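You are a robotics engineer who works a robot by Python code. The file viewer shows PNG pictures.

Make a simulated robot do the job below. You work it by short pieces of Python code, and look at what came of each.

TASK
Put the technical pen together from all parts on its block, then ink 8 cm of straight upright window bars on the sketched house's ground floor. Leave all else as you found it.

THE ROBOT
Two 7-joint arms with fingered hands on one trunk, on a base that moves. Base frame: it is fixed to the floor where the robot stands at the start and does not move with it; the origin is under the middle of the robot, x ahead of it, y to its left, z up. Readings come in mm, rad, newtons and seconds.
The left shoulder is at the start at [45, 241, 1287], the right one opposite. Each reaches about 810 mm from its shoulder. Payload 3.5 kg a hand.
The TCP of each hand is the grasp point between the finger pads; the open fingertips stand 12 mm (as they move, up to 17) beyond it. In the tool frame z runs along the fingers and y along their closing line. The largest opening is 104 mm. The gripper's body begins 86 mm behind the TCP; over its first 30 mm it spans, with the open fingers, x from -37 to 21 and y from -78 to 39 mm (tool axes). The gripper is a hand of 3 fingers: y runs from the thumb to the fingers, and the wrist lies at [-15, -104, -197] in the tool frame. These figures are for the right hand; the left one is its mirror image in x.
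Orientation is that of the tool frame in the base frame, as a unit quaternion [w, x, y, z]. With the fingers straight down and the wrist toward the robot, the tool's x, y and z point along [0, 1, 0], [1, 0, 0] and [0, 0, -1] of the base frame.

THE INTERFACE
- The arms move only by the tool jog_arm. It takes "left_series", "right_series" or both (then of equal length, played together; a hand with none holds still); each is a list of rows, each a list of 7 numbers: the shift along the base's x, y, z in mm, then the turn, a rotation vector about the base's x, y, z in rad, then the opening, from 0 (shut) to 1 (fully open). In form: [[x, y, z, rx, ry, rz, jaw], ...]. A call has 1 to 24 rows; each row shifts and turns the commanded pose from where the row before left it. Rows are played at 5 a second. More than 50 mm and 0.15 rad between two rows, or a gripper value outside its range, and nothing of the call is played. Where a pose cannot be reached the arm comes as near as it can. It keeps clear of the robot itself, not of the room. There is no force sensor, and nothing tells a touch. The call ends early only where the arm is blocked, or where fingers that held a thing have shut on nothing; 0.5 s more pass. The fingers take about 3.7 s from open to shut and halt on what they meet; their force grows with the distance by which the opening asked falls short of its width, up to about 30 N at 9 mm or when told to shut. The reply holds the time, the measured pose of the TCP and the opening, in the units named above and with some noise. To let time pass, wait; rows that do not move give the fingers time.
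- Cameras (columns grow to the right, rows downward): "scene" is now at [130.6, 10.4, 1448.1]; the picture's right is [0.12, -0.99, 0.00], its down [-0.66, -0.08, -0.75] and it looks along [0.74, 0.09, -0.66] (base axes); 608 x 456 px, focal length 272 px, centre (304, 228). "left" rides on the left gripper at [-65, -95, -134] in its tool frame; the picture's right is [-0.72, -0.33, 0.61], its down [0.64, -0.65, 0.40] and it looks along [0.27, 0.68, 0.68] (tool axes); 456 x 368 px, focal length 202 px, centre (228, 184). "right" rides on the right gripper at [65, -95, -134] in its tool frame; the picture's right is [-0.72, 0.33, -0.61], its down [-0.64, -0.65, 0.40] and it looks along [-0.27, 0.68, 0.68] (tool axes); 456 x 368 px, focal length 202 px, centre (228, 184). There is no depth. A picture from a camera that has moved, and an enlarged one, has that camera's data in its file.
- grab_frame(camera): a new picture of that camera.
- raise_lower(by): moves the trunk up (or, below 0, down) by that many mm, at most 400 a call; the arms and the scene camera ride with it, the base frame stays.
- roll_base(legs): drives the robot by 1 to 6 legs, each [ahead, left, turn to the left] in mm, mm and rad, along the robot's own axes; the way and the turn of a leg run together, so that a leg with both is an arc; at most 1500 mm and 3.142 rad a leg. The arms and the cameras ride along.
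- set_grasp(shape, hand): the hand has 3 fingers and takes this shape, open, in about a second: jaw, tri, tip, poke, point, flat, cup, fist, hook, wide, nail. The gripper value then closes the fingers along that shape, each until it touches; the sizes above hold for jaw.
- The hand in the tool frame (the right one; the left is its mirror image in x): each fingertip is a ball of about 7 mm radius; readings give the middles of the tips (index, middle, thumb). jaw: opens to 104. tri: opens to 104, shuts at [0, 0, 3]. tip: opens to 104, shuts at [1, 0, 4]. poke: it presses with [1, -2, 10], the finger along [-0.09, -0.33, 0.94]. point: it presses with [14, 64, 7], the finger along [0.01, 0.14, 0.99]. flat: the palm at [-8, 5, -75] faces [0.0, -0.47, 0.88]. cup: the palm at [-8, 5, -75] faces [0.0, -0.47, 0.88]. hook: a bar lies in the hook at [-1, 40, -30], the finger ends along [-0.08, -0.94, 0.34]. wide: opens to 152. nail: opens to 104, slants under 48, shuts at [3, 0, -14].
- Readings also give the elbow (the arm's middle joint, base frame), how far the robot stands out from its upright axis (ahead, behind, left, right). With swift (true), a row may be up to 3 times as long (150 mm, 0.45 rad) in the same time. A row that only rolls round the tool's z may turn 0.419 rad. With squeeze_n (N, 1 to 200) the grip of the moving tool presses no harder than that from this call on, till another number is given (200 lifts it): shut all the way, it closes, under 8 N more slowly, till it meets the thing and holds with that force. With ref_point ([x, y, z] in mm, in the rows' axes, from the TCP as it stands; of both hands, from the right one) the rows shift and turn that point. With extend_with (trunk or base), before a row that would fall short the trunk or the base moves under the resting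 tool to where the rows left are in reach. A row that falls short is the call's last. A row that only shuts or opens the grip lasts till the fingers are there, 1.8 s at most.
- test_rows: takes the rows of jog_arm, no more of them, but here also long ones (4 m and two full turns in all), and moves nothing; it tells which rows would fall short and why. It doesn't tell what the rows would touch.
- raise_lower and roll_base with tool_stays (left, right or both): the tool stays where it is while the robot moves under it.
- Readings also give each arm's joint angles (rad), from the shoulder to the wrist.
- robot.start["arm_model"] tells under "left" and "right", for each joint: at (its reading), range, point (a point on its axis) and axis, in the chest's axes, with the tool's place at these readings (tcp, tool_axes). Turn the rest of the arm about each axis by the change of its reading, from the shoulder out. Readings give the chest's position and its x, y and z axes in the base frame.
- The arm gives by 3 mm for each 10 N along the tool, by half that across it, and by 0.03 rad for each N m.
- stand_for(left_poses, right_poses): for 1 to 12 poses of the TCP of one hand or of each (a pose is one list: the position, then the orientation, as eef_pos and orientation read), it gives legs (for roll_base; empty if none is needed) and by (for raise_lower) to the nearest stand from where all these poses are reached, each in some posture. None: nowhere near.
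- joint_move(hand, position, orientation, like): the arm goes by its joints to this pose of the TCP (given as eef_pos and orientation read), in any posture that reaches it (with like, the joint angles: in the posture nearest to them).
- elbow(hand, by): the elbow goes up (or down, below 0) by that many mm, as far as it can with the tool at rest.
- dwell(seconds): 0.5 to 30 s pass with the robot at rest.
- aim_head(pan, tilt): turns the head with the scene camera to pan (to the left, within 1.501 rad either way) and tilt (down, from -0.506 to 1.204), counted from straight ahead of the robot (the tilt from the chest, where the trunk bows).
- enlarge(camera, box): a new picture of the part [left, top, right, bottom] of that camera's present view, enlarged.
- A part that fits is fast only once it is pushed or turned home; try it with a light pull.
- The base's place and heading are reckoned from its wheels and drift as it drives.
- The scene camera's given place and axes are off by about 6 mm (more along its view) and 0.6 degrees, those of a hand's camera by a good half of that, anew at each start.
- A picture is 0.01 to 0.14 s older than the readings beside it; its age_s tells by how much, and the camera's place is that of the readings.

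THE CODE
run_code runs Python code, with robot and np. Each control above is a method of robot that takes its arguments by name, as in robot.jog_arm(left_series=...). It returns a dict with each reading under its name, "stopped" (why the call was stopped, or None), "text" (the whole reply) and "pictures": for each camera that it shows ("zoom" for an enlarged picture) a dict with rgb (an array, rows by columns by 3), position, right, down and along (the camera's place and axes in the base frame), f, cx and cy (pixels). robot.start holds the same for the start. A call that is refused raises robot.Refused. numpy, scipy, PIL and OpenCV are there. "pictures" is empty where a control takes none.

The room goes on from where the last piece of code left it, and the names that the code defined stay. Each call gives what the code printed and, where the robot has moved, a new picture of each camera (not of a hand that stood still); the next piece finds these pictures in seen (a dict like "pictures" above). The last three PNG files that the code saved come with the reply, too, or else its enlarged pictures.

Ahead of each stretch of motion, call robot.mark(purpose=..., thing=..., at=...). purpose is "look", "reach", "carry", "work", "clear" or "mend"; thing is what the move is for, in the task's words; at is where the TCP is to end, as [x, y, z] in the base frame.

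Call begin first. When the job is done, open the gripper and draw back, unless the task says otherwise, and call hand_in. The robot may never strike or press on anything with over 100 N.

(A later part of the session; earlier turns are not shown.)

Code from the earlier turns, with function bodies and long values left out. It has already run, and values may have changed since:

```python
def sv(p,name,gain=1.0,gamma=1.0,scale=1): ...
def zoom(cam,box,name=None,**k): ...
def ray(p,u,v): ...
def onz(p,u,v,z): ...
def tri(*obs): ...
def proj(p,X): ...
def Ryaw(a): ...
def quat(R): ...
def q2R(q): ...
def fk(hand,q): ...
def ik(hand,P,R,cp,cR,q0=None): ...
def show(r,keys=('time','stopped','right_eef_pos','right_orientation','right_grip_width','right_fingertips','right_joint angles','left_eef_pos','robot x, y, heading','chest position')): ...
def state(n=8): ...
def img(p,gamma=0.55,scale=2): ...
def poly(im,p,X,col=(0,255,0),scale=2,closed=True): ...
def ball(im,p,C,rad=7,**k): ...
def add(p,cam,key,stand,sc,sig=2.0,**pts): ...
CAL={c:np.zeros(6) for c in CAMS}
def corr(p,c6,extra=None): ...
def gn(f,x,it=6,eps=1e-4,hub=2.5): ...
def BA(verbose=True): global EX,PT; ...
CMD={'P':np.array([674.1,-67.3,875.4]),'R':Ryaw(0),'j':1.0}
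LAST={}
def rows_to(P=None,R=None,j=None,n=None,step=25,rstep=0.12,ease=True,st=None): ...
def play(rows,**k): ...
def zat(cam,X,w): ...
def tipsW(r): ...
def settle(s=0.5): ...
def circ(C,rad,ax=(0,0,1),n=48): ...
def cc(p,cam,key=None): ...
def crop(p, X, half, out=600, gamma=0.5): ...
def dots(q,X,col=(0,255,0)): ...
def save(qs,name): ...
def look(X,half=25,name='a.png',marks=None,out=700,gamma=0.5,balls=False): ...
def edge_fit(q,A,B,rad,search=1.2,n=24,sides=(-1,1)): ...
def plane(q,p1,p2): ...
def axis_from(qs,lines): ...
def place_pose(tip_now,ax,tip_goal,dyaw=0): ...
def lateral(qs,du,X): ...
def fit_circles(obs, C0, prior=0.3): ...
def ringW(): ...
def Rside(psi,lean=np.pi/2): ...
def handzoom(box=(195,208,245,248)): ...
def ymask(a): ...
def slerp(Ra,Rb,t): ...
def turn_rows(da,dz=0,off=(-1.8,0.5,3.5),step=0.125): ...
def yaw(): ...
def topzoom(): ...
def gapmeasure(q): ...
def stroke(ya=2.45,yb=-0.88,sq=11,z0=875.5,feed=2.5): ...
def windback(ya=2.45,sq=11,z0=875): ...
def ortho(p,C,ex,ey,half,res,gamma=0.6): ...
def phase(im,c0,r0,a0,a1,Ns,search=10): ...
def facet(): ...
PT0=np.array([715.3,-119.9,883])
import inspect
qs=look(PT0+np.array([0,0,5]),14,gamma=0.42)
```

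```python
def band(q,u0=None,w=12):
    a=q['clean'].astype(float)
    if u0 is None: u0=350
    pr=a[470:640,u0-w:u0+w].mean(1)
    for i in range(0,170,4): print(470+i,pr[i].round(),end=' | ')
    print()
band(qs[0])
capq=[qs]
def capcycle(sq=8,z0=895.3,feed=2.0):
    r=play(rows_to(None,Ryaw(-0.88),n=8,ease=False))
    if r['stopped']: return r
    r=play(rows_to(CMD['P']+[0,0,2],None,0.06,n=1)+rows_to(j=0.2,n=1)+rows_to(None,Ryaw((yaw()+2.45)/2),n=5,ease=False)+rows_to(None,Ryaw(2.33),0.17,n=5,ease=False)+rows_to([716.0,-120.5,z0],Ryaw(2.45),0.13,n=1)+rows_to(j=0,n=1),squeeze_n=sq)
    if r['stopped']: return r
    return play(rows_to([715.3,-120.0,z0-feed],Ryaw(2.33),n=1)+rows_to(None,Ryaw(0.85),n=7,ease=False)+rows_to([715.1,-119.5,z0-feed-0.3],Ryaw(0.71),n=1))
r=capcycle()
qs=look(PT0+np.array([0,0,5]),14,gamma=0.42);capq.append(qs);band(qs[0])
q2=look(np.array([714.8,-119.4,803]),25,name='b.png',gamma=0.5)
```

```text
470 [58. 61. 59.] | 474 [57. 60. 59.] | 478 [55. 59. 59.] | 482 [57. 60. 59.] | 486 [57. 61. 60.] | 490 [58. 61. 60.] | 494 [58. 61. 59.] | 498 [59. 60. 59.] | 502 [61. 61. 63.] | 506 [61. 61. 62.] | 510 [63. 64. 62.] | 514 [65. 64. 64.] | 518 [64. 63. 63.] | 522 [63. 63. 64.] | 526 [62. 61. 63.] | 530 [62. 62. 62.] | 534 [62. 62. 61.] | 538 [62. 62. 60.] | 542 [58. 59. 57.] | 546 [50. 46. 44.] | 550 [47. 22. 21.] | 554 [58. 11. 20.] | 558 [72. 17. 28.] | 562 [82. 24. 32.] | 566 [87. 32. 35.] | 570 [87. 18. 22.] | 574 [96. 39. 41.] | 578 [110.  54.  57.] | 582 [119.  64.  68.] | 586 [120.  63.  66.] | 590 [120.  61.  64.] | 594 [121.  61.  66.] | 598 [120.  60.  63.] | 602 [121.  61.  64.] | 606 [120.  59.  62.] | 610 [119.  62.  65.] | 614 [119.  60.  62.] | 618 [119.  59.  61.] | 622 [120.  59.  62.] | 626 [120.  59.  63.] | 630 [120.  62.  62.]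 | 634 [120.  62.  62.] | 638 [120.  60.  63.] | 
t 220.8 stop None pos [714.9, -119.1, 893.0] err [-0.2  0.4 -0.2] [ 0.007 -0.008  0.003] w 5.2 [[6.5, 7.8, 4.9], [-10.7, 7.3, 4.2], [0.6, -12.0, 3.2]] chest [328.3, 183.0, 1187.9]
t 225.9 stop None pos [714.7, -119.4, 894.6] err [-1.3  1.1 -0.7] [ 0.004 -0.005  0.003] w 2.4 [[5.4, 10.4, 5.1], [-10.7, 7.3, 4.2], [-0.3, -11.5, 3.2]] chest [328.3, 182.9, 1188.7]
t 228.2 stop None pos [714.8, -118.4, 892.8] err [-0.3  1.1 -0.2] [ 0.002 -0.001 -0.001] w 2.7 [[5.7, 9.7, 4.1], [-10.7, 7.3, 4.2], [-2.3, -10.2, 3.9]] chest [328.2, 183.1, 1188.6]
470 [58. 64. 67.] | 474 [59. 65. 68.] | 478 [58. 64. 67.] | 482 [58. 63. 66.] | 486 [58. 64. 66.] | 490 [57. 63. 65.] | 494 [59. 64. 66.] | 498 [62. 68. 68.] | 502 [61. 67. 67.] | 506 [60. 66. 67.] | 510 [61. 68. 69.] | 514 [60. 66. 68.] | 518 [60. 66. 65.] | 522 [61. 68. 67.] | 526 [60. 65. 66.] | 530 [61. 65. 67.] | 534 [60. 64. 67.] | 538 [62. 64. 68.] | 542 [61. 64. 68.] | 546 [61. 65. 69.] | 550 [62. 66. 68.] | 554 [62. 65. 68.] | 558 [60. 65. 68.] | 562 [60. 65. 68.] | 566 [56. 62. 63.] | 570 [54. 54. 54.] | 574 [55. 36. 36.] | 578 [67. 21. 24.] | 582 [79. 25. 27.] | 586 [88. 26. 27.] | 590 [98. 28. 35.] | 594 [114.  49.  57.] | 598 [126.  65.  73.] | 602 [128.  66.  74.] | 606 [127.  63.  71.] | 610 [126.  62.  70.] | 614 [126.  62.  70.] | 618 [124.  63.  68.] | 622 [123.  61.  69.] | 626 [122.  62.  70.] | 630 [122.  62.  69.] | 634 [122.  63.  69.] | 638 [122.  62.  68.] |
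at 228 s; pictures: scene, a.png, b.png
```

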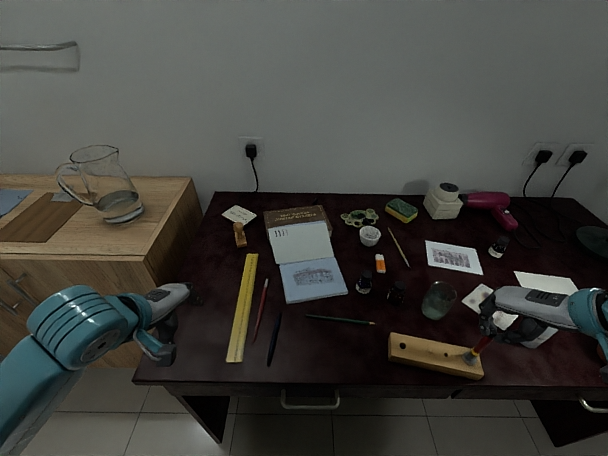

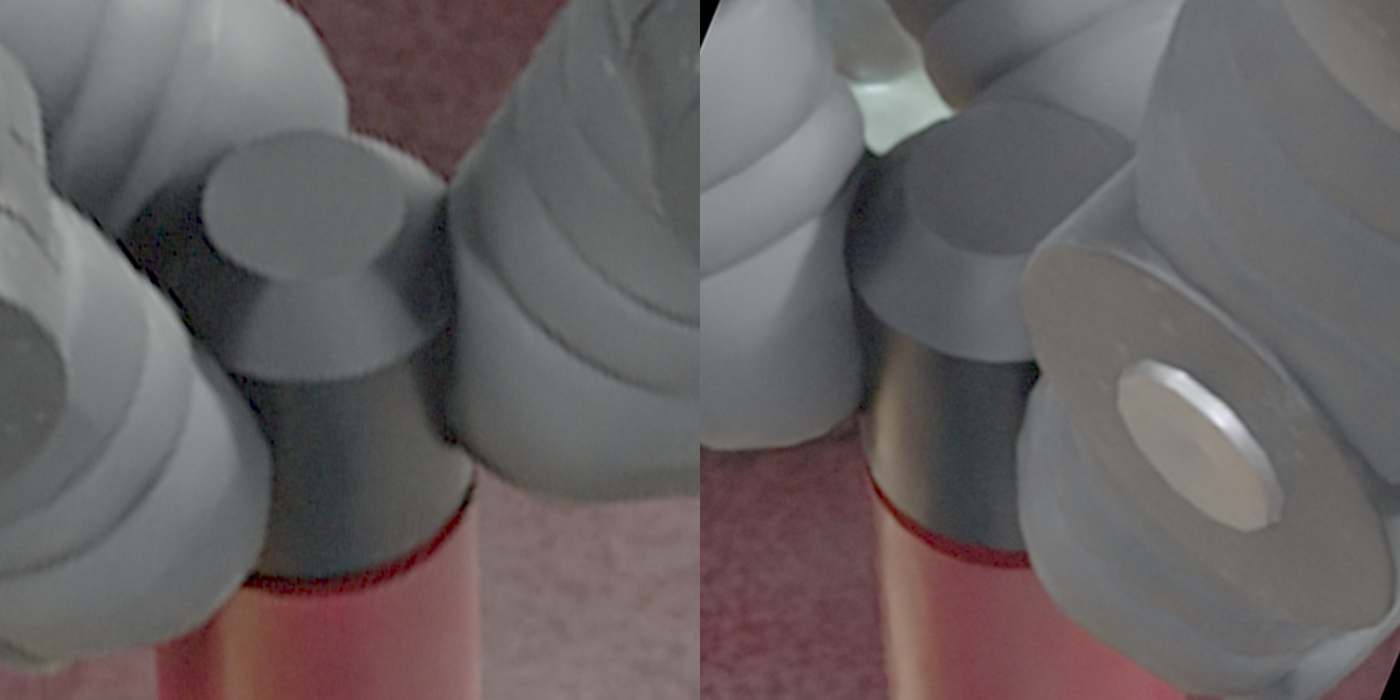

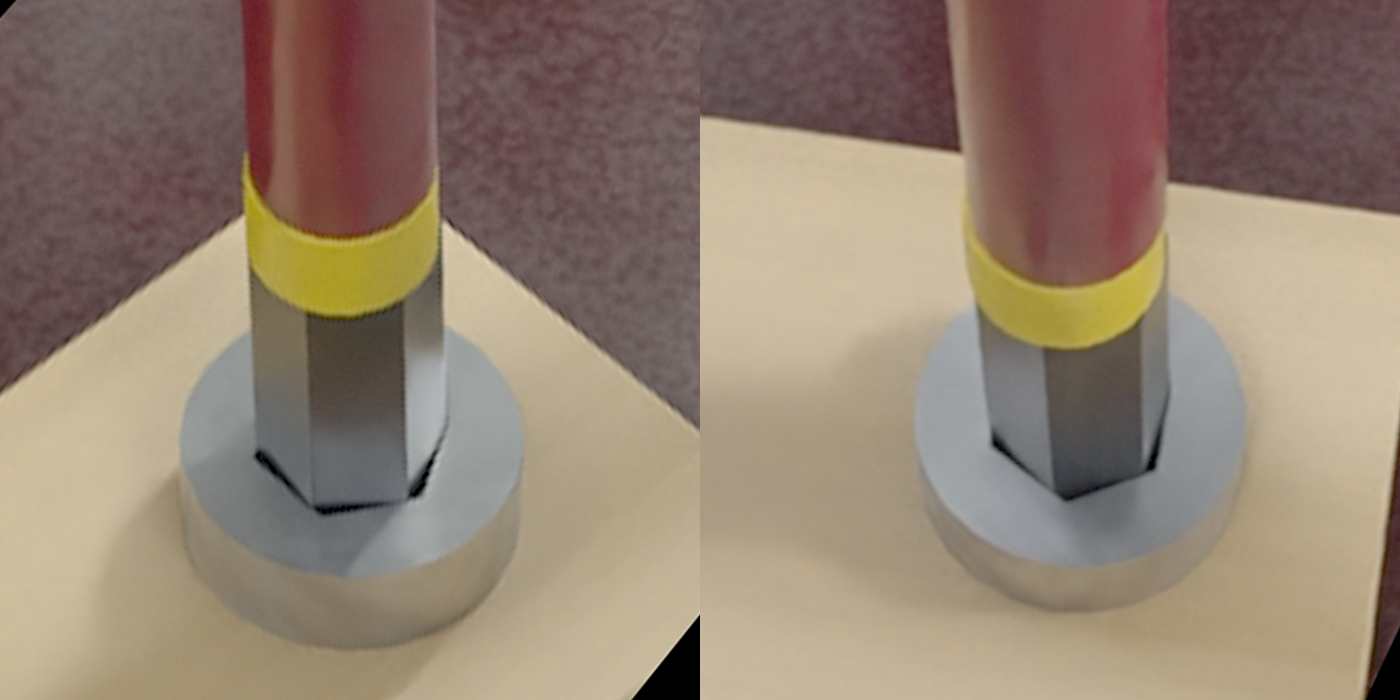

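```python
def capcycle(sq=8,z0=895.0,feed=1.7,d=np.array([-0.2,-0.8,0])):
    r=play(rows_to(np.r_[715.1,-119.5,CMD['P'][2]]+d,Ryaw(0.58),n=1)+rows_to(None,Ryaw(-0.88),n=7,ease=False))
    if r['stopped']: return r
    r=play(rows_to(CMD['P']+[0,0,1.5],None,0.06,n=1)+rows_to(j=0.2,n=1)+rows_to(None,Ryaw((yaw()+2.45)/2),n=5,ease=False)+rows_to(None,Ryaw(2.33),0.17,n=5,ease=False)+rows_to(np.array([716.0,-120.5,z0])+d,Ryaw(2.45),0.13,n=1)+rows_to(j=0,n=1),squeeze_n=sq)
    if r['stopped']: return r
    return play(rows_to(np.array([715.3,-120.0,z0-feed])+d,Ryaw(2.33),n=1)+rows_to(None,Ryaw(0.85),n=7,ease=False)+rows_to(np.array([715.1,-119.5,z0-feed-0.3])+d,Ryaw(0.71),n=1))
r=capcycle()
qs=look(PT0+np.array([0,0,5]),14,gamma=0.42);capq.append(qs)
q2=look(np.array([714.8,-119.4,803]),25,name='b.png',gamma=0.5)
```

```text
t 230.4 stop None pos [714.5, -119.7, 893.9] err [-0.4  0.6  0.9] [-0.005 -0.004  0.005] w 2.9 [[5.7, 9.7, 4.1], [-10.7, 7.3, 4.2], [-0.5, -9.9, 3.5]] chest [328.2, 183.0, 1188.5]
t 235.4 stop None pos [715.2, -122.0, 893.6] err [-0.6 -0.7 -1.4] [ 0.003 -0.005  0.001] w 5.0 [[6.2, 9.4, 3.6], [-10.7, 9.6, 4.2], [-1.5, -11.0, 3.0]] chest [328.4, 183.0, 1188.4]
t 237.6 stop None pos [714.3, -119.0, 893.7] err [-0.6  1.3  0.7] [-0.004 -0.     0.001] w 3.8 [[6.2, 9.4, 3.6], [-11.8, 8.1, 4.0], [0.0, -10.3, 2.8]] chest [328.2, 183.1, 1188.7]
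at 238 s; pictures: scene, a.png, b.png
```

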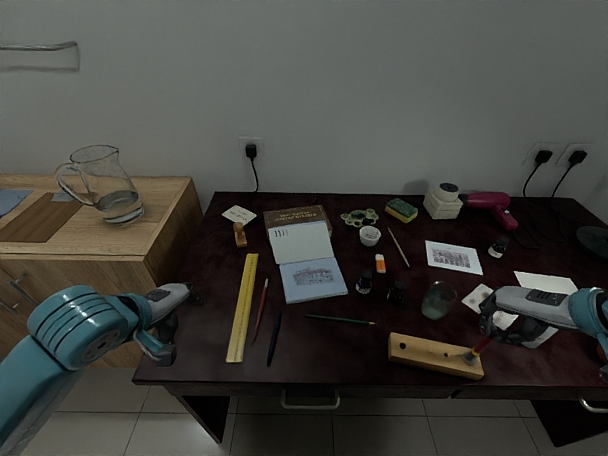

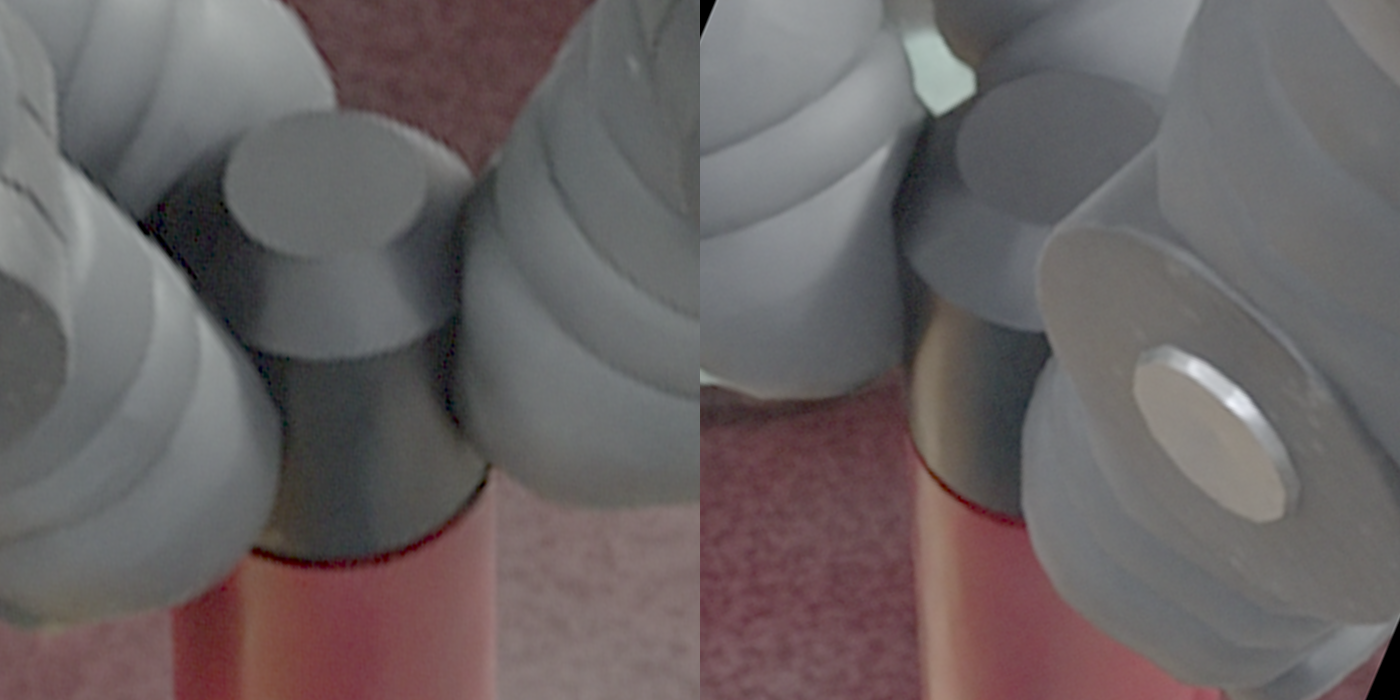

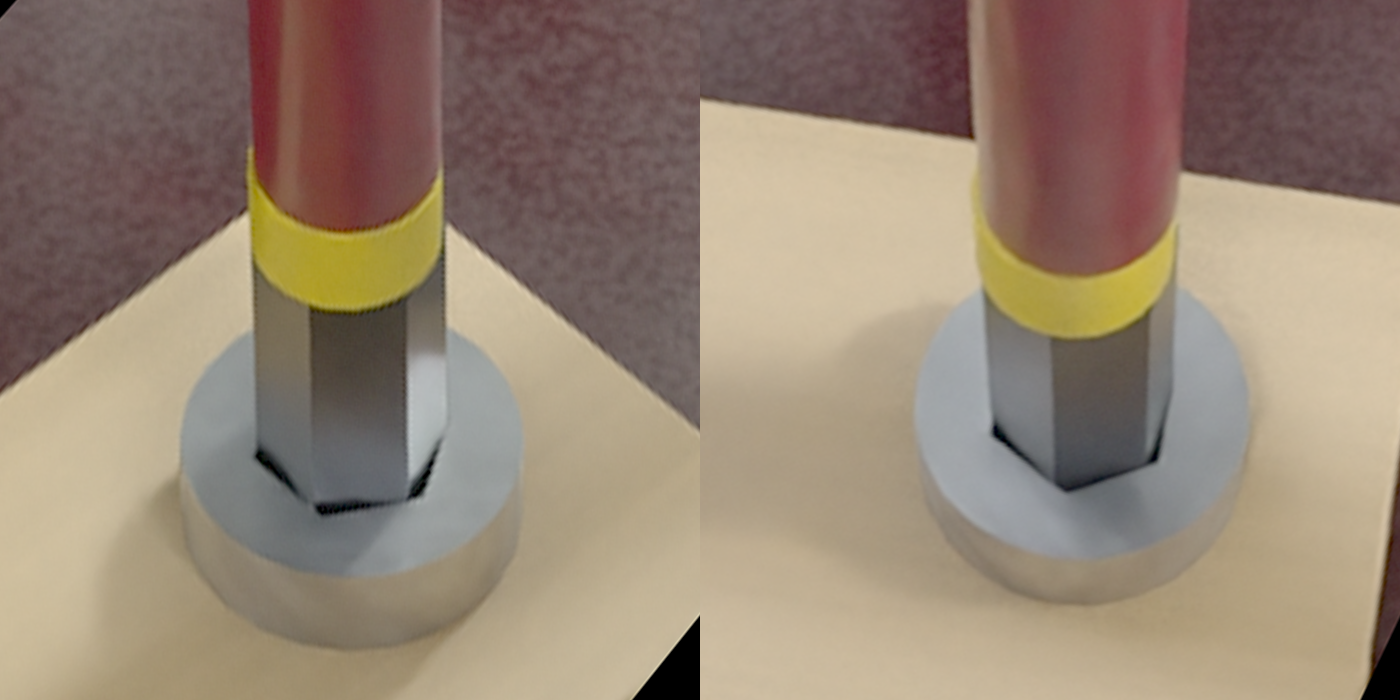

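```python
import cv2
BH=None
def blockview():
    X=np.array([728,15,782.2])
    p=corr(zat('scene',X,70),CAL['scene'])
    o=ortho(p,X,np.array([0,-1.,0]),np.array([-1.,0,0]),40,0.25)
    return o
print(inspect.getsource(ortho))
b0=blockview();print(type(b0), getattr(b0,'shape',None))
```

```text
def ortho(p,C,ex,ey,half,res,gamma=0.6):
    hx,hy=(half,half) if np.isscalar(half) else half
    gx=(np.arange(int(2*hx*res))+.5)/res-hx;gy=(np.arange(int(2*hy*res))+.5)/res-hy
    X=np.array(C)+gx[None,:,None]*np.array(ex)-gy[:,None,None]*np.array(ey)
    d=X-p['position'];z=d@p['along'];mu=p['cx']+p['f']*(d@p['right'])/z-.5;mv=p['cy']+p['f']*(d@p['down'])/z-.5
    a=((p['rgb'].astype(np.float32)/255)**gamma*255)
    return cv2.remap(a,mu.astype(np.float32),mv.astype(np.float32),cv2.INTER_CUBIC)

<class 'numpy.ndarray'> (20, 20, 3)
at 238 s; pictures: 1088_zoom.png
```

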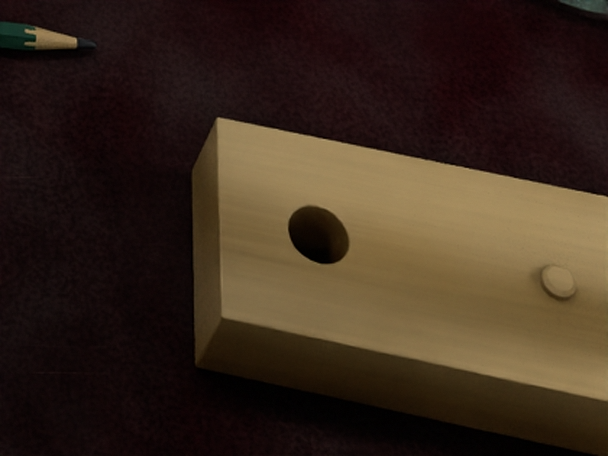

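```python
def blockview():
    X=np.array([728,15,782.2])
    p=corr(zat('scene',X,70),CAL['scene'])
    return ortho(p,X,np.array([0,-1.,0]),np.array([1.,0,0]),40,4).mean(2).astype(np.float32)
b0=blockview()
def blockshift():
    b=blockview();t=b0[45:275,55:265]
    m=cv2.matchTemplate(b,t,cv2.TM_CCOEFF_NORMED);_,s,_,l=cv2.minMaxLoc(m)
    d=np.array([-(l[1]-45)/4,-(l[0]-55)/4]);print('block end shift',d,round(s,2));return d,s
for ya in (0.2,-0.35,-0.88):
    r=play(rows_to(None,Ryaw(ya),n=3,ease=False))
    d,s=blockshift()
    if np.linalg.norm(d)>1.0 or r['right_fingertips'][2][0]<-3 or r['stopped']: break
qs=look(PT0+np.array([0,0,5]),14,gamma=0.42);capq.append(qs)
q2=look(np.array([714.8,-119.4,803]),25,name='b.png',gamma=0.5)
```

```text
t 238.8 stop None pos [714.8, -119.5, 893.4] err [-0.1  0.8  0.4] [ 0.002 -0.004  0.004] w 4.3 [[7.5, 10.3, 3.4], [-11.8, 8.1, 4.0], [0.2, -11.4, 2.4]] chest [328.2, 183.0, 1188.7]
block end shift [0. 0.] 1.0
t 240.0 stop None pos [714.7, -118.9, 893.4] err [-0.2  1.4  0.4] [0.003 0.002 0.005] w 4.3 [[7.5, 10.3, 3.4], [-11.8, 8.1, 4.0], [0.2, -11.4, 2.4]] chest [328.2, 183.0, 1188.5]
block end shift [0. 0.] 1.0
t 241.1 stop None pos [714.2, -119.0, 893.3] err [-0.7  1.3  0.3] [-0.003  0.003  0.007] w 3.9 [[5.6, 9.8, 4.3], [-11.8, 8.1, 4.0], [0.2, -11.4, 2.4]] chest [328.3, 183.0, 1188.0]
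block end shift [0. 0.] 1.0
at 241 s; pictures: scene, right, a.png, b.png
```

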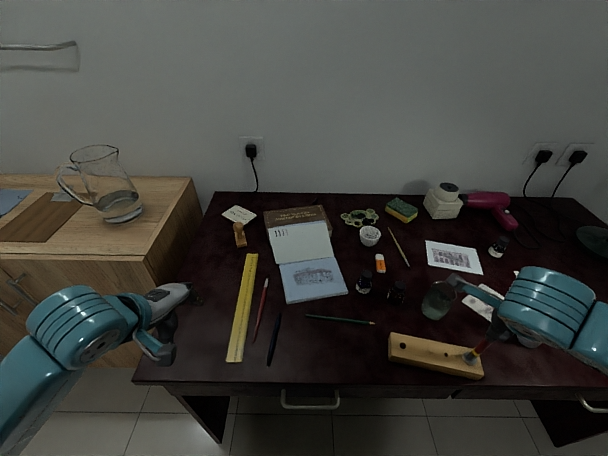

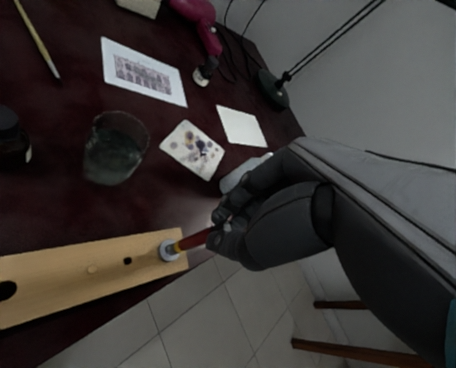

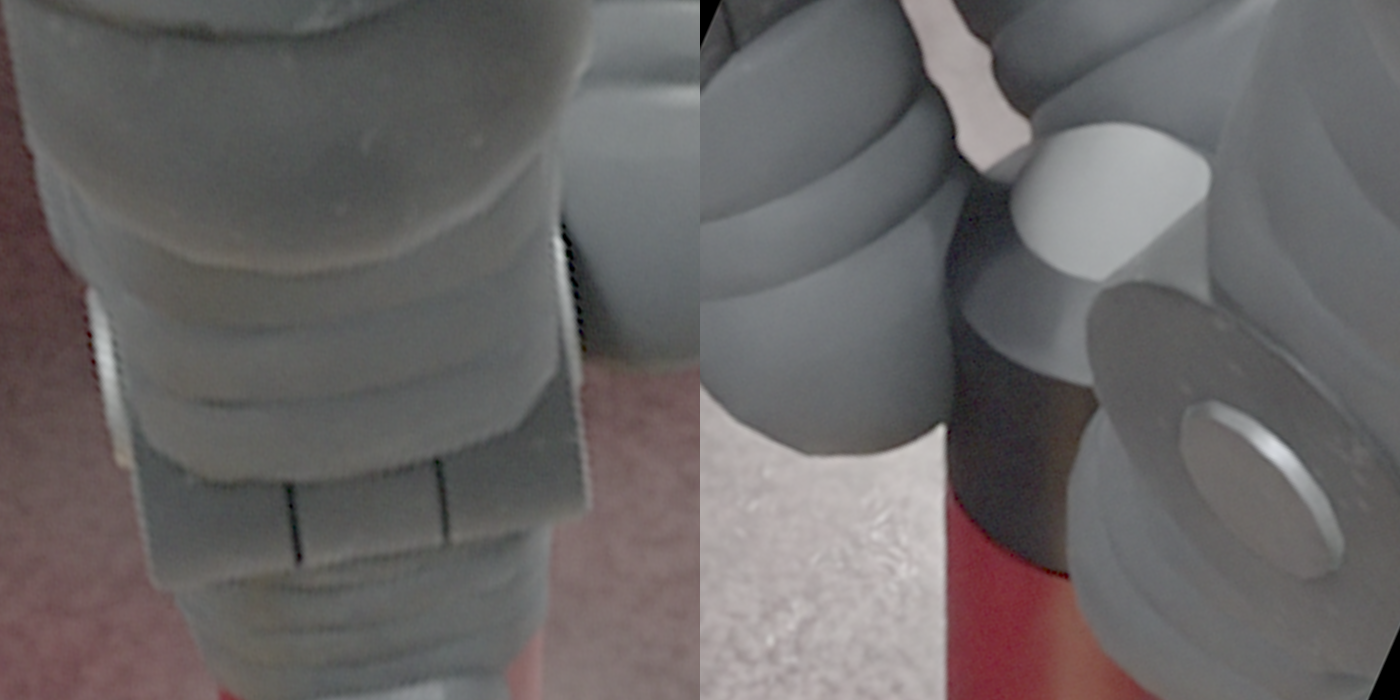

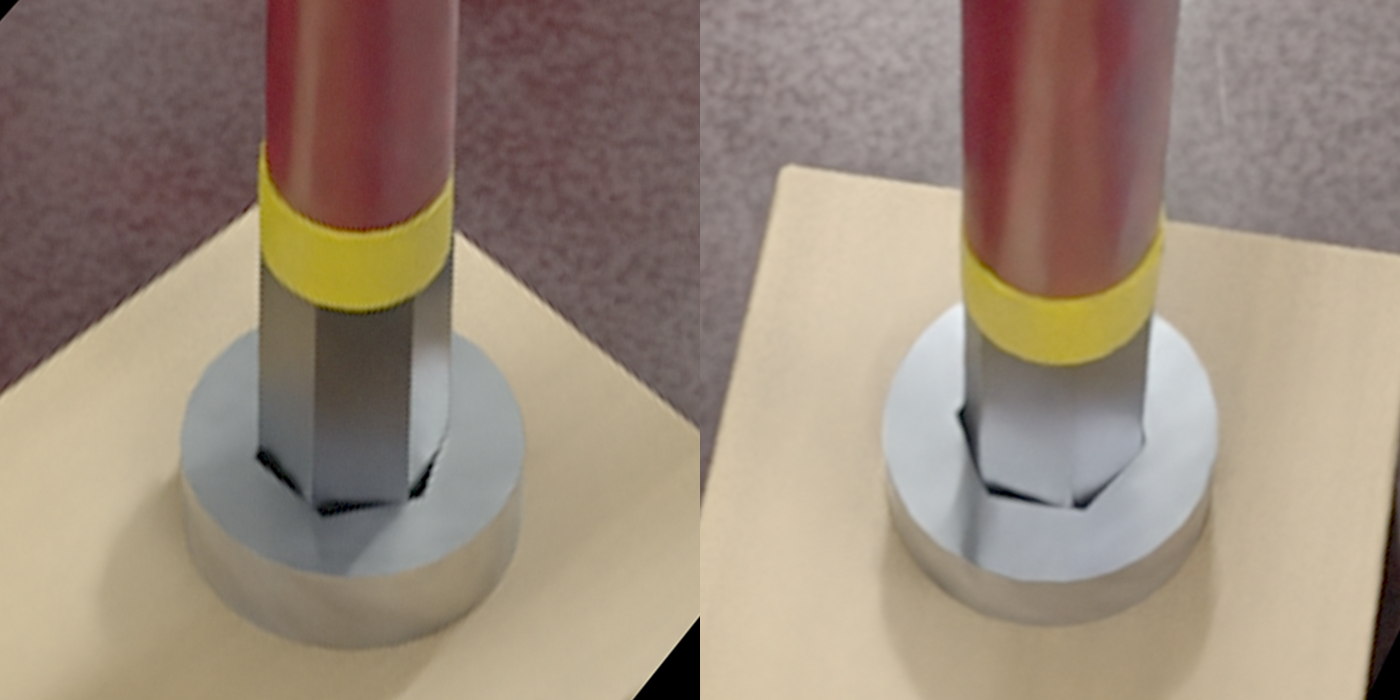

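```python
d=np.array([-0.2,-0.8,0]);z0=895.0
r=play(rows_to(CMD['P']+[0,0,1.5],None,0.06,n=1)+rows_to(j=0.2,n=1)+rows_to(None,Ryaw((yaw()+2.45)/2),n=5,ease=False)+rows_to(None,Ryaw(2.33),0.17,n=5,ease=False)+rows_to(np.array([716.0,-120.3,z0])+d,Ryaw(2.45),0.13,n=1)+rows_to(j=0,n=1),squeeze_n=8)
first=True
for ya in (2.0,1.6,1.2,0.8):
    rows=(rows_to(np.array([715.3,-120.0,893.0])+d,Ryaw(2.33),n=1) if first else [])+rows_to(None,Ryaw(ya),n=2 if first else 3,ease=False);first=False
    r=play(rows)
    dd,s=blockshift()
    if np.linalg.norm(dd)>1.0 or r['right_fingertips'][2][0]<-3 or r['stopped'] or s<0.8: break
qs=look(PT0+np.array([0,0,5]),14,gamma=0.42);capq.append(qs)
q2=look(np.array([714.8,-119.4,803]),25,name='b.png',gamma=0.5)
```

```text
t 246.1 stop None pos [714.8, -120.0, 893.9] err [-1.   1.1 -1.1] [-0.003 -0.004  0.005] w 7.8 [[6.2, 11.2, 3.4], [-11.8, 8.1, 4.0], [-1.0, -11.1, 2.5]] chest [328.4, 182.9, 1188.6]
t 247.2 stop None pos [713.3, -119.4, 893.5] err [-1.8  1.4  0.5] [ 0.002 -0.002  0.002] w 5.3 [[6.1, 9.9, 3.8], [-11.8, 8.1, 4.0], [0.2, -11.4, 2.5]] chest [328.4, 183.3, 1189.1]
block end shift [0. 0.] 0.99
t 248.3 stop None pos [714.6, -120.2, 892.3] err [-0.5  0.6 -0.7] [0.004 0.002 0.003] w 5.3 [[6.1, 9.9, 3.8], [-11.8, 8.1, 4.0], [0.2, -11.4, 2.5]] chest [328.4, 183.3, 1189.1]
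block end shift [0. 0.] 1.0
t 249.3 stop None pos [713.5, -119.2, 893.6] err [-1.6  1.6  0.6] [ 0.002 -0.002  0.005] w 5.4 [[6.1, 9.9, 3.8], [-11.8, 8.1, 4.0], [0.2, -11.4, 2.5]] chest [328.4, 183.2, 1189.1]
block end shift [0. 0.] 1.0
t 250.4 stop None pos [714.1, -120.1, 893.2] err [-1.   0.7  0.2] [0.    0.    0.002] w 6.0 [[6.1, 9.9, 3.8], [-11.6, 6.9, 2.9], [1.3, -11.7, 3.4]] chest [328.4, 183.3, 1189.1]
block end shift [0. 0.] 1.0
at 250 s; pictures: scene, right, a.png, b.png
```

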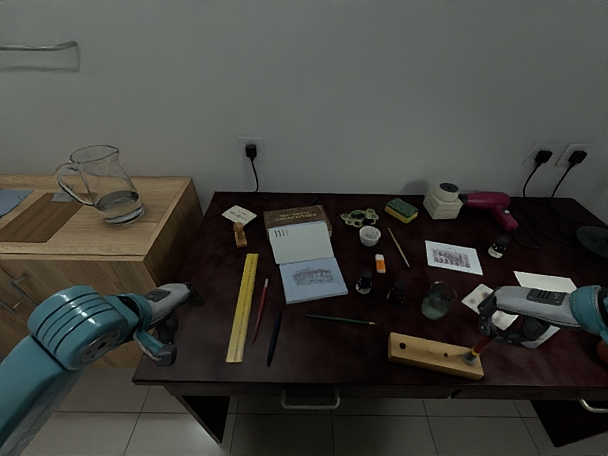

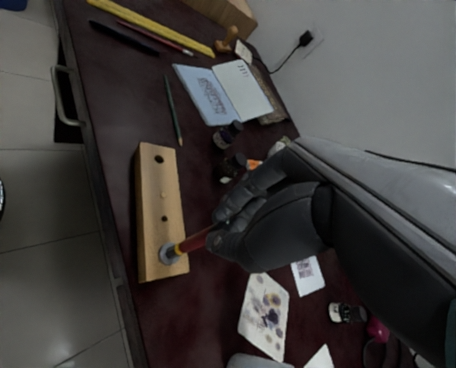

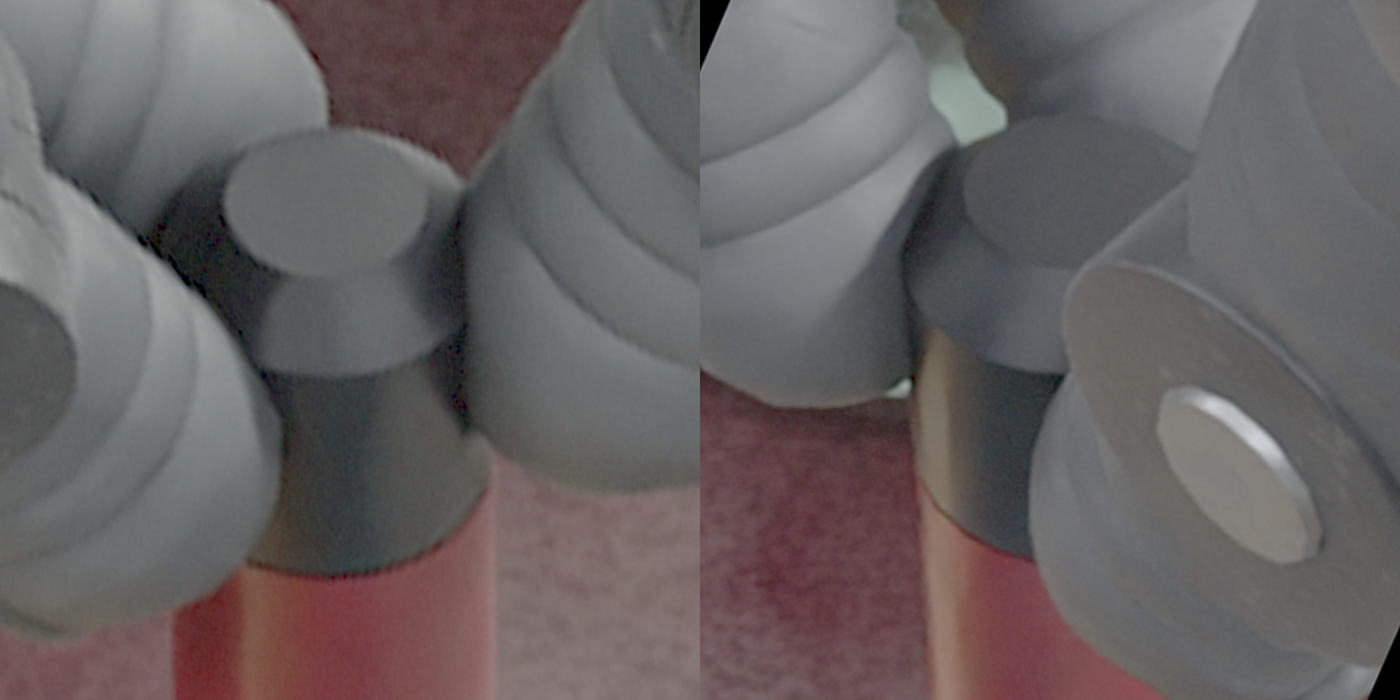

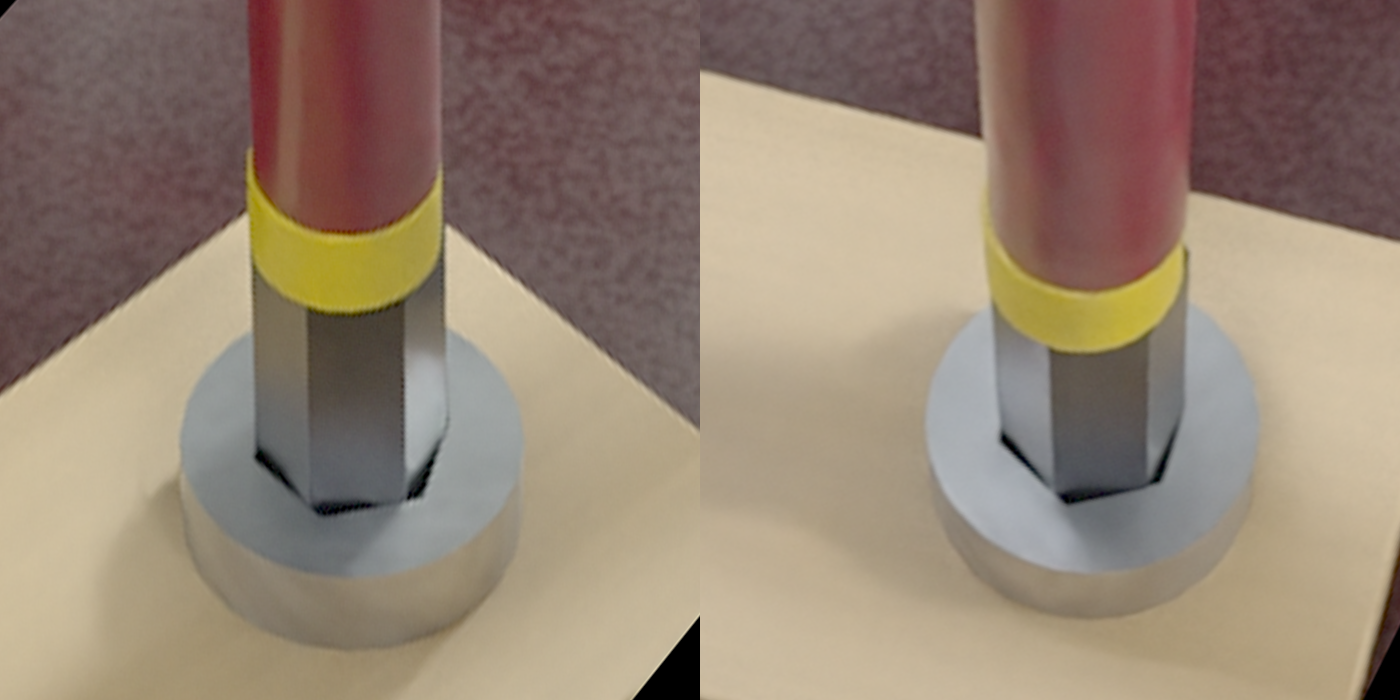

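```python
for ya in (0.6,0.4,0.2):
    r=play(rows_to(None,Ryaw(ya),n=2,ease=False))
    dd,s=blockshift()
    if np.linalg.norm(dd)>1.0 or r['right_fingertips'][2][0]<-3 or r['stopped'] or s<0.8: break
qs=look(PT0+np.array([0,0,5]),14,gamma=0.42);capq.append(qs)
q2=look(np.array([714.8,-119.4,803]),25,name='b.png',gamma=0.5)
```

```text
t 251.2 stop None pos [713.9, -119.6, 893.3] err [-1.2  1.2  0.3] [ 0.005 -0.003  0.006] w 6.0 [[6.1, 9.9, 3.8], [-11.6, 6.9, 2.9], [1.3, -11.7, 3.4]] chest [328.4, 183.3, 1189.1]
block end shift [0. 0.] 1.0
t 252.1 stop None pos [715.6, -120.6, 892.7] err [ 0.5  0.2 -0.3] [ 0.001 -0.006  0.006] w 5.9 [[5.3, 10.0, 4.0], [-11.5, 7.1, 3.9], [1.3, -11.7, 3.4]] chest [328.6, 183.3, 1188.8]
block end shift [0. 0.] 1.0
t 253.1 stop None pos [715.2, -120.5, 892.7] err [ 0.1  0.3 -0.3] [-0.004 -0.005  0.003] w 5.9 [[5.3, 10.0, 4.0], [-11.5, 7.1, 3.9], [1.3, -11.7, 3.4]] chest [328.5, 183.2, 1188.8]
block end shift [0. 0.] 1.0
at 253 s; pictures: scene, right, a.png, b.png
```

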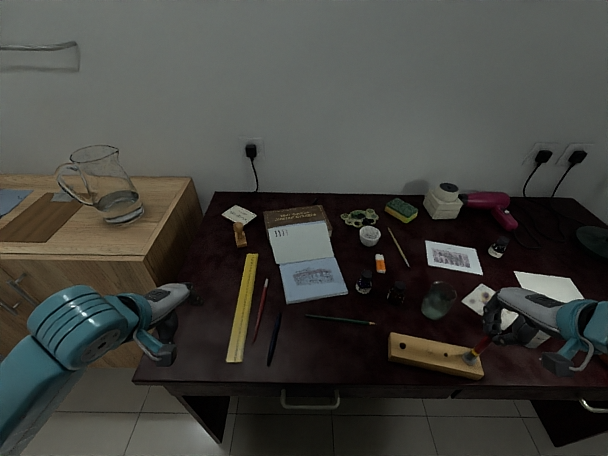

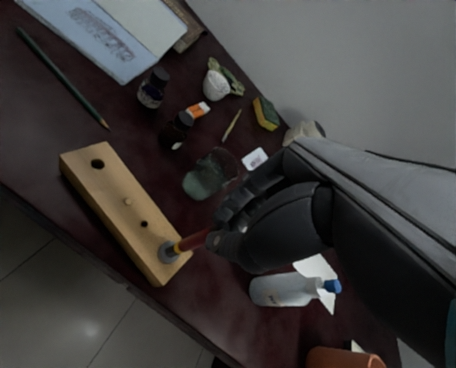

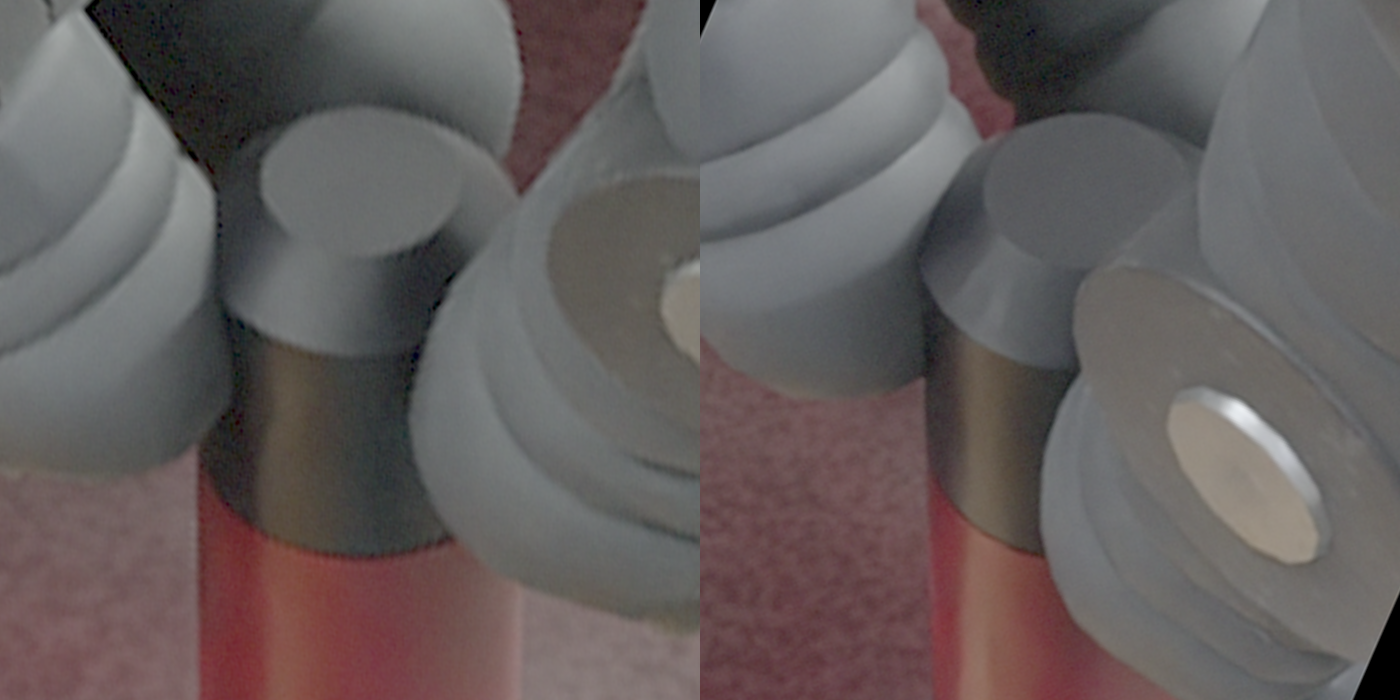

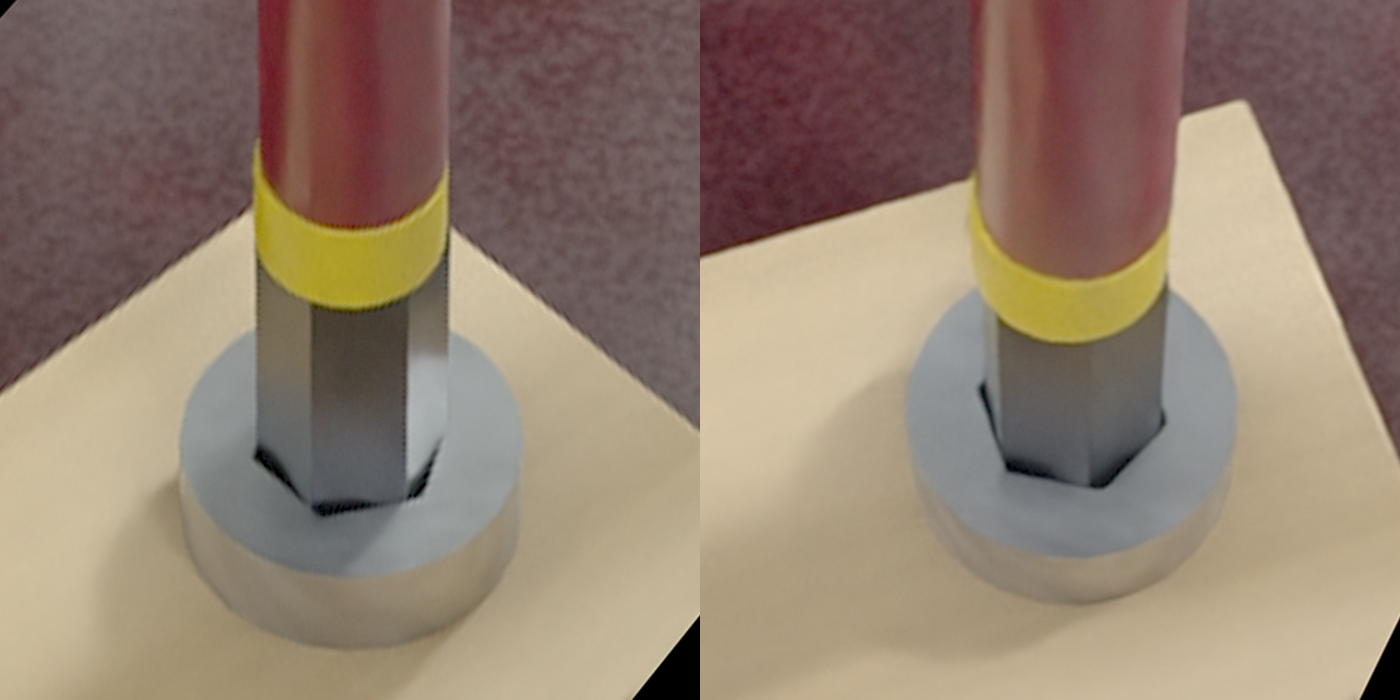

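```python
for ya in (0.05,-0.1,-0.25,-0.4):
    r=play(rows_to(None,Ryaw(ya),n=1,ease=False),squeeze_n=11)
    dd,s=blockshift()
    if np.linalg.norm(dd)>0.6 or r['right_fingertips'][2][0]<-3 or r['stopped'] or s<0.8: break
qs=look(PT0+np.array([0,0,5]),14,gamma=0.42);capq.append(qs)
q2=look(np.array([714.8,-119.4,803]),25,name='b.png',gamma=0.5)
```

```text
t 253.6 stop None pos [716.1, -120.4, 892.6] err [ 1.   0.4 -0.4] [ 0.    -0.003  0.004] w 5.6 [[5.5, 9.6, 3.4], [-11.5, 7.1, 3.9], [0.1, -10.8, 2.4]] chest [328.5, 183.3, 1188.8]
block end shift [0. 0.] 1.0
t 254.2 stop None pos [715.8, -120.8, 892.5] err [ 0.7  0.  -0.5] [-0.    -0.003  0.008] w 5.7 [[5.5, 9.6, 3.4], [-11.5, 7.1, 3.9], [0.1, -10.8, 2.4]] chest [328.6, 183.4, 1188.8]
block end shift [0. 0.] 1.0
t 254.7 stop None pos [715.4, -121.1, 892.4] err [ 0.3 -0.3 -0.6] [ 0.001 -0.004  0.006] w 5.7 [[5.5, 9.6, 3.4], [-11.5, 7.1, 3.9], [0.1, -10.1, 3.3]] chest [328.5, 183.3, 1188.8]
block end shift [0. 0.] 1.0
t 255.4 stop None pos [713.4, -120.6, 894.0] err [-1.7  0.2  1. ] [-0.002 -0.001  0.011] w 5.7 [[5.5, 9.6, 3.4], [-10.9, 7.5, 3.8], [-0.3, -10.4, 3.6]] chest [328.4, 183.2, 1188.8]
block end shift [0. 0.] 1.0
at 255 s; pictures: scene, right, a.png, b.png
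```

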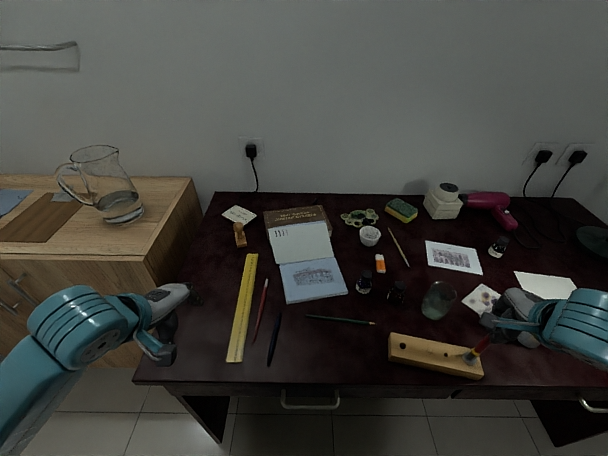

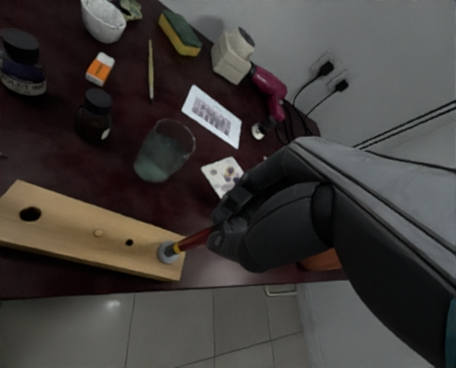

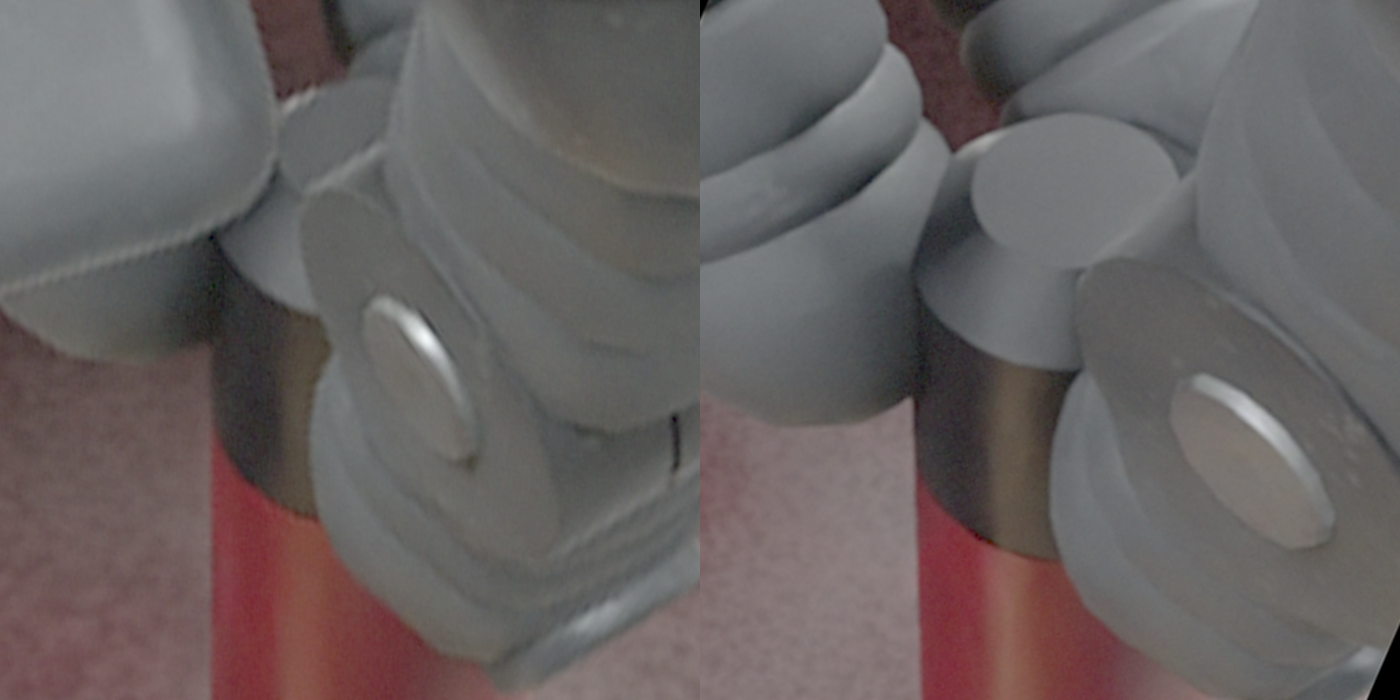

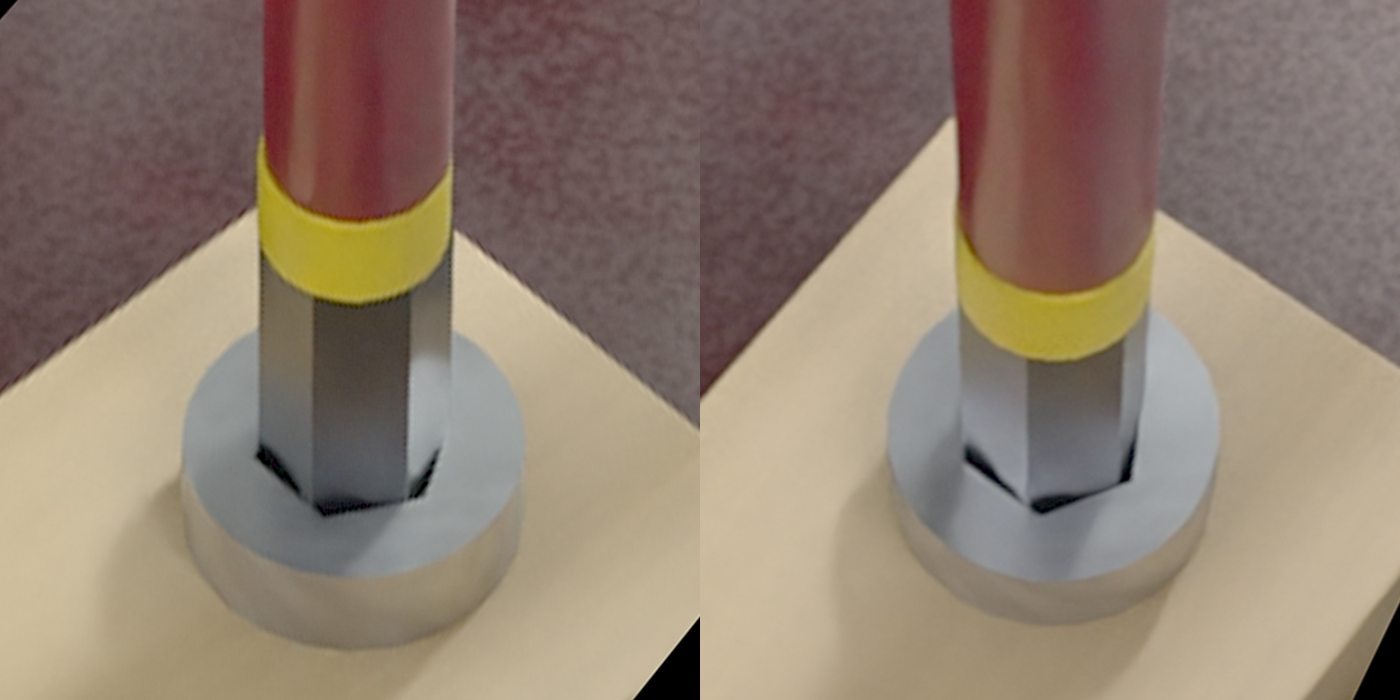

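```python
for i,ya in enumerate((-0.53,-0.7,-0.88)):
    r=play(rows_to(CMD['P']+[0,0,-1.0] if i==0 else None,Ryaw(ya),n=1,ease=False))
    dd,s=blockshift()
    if np.linalg.norm(dd)>0.6 or r['right_fingertips'][2][0]<-3 or r['stopped'] or s<0.8: break
print(r["right joints allow a turn about the tool's z of"])
qs=look(PT0+np.array([0,0,5]),14,gamma=0.42);capq.append(qs)
q2=look(np.array([714.8,-119.4,803]),25,name='b.png',gamma=0.5)
```

```text
t 256.0 stop None pos [713.1, -120.2, 893.8] err [-2.   0.6  1.8] [ 0.001 -0.002  0.006] w 5.3 [[6.9, 9.9, 3.0], [-10.2, 6.5, 4.0], [-0.2, -10.2, 3.2]] chest [328.5, 183.5, 1188.8]
block end shift [0. 0.] 1.0
t 256.7 stop None pos [714.5, -119.2, 892.6] err [-0.6  1.6  0.6] [ 0.002 -0.004  0.009] w 5.3 [[6.9, 9.9, 3.0], [-10.2, 6.5, 4.0], [-0.7, -10.3, 2.7]] chest [328.3, 183.3, 1189.2]
block end shift [0. 0.] 1.0
t 257.3 stop None pos [714.2, -119.3, 892.3] err [-0.9  1.5  0.3] [ 0.004 -0.005  0.01 ] w 5.3 [[5.6, 9.9, 2.8], [-11.7, 7.5, 3.4], [-0.7, -10.3, 2.7]] chest [328.2, 183.3, 1189.2]
block end shift [0. 0.] 1.0
[1.047, -4.712]
at 257 s; pictures: scene, right, a.png, b.png
```

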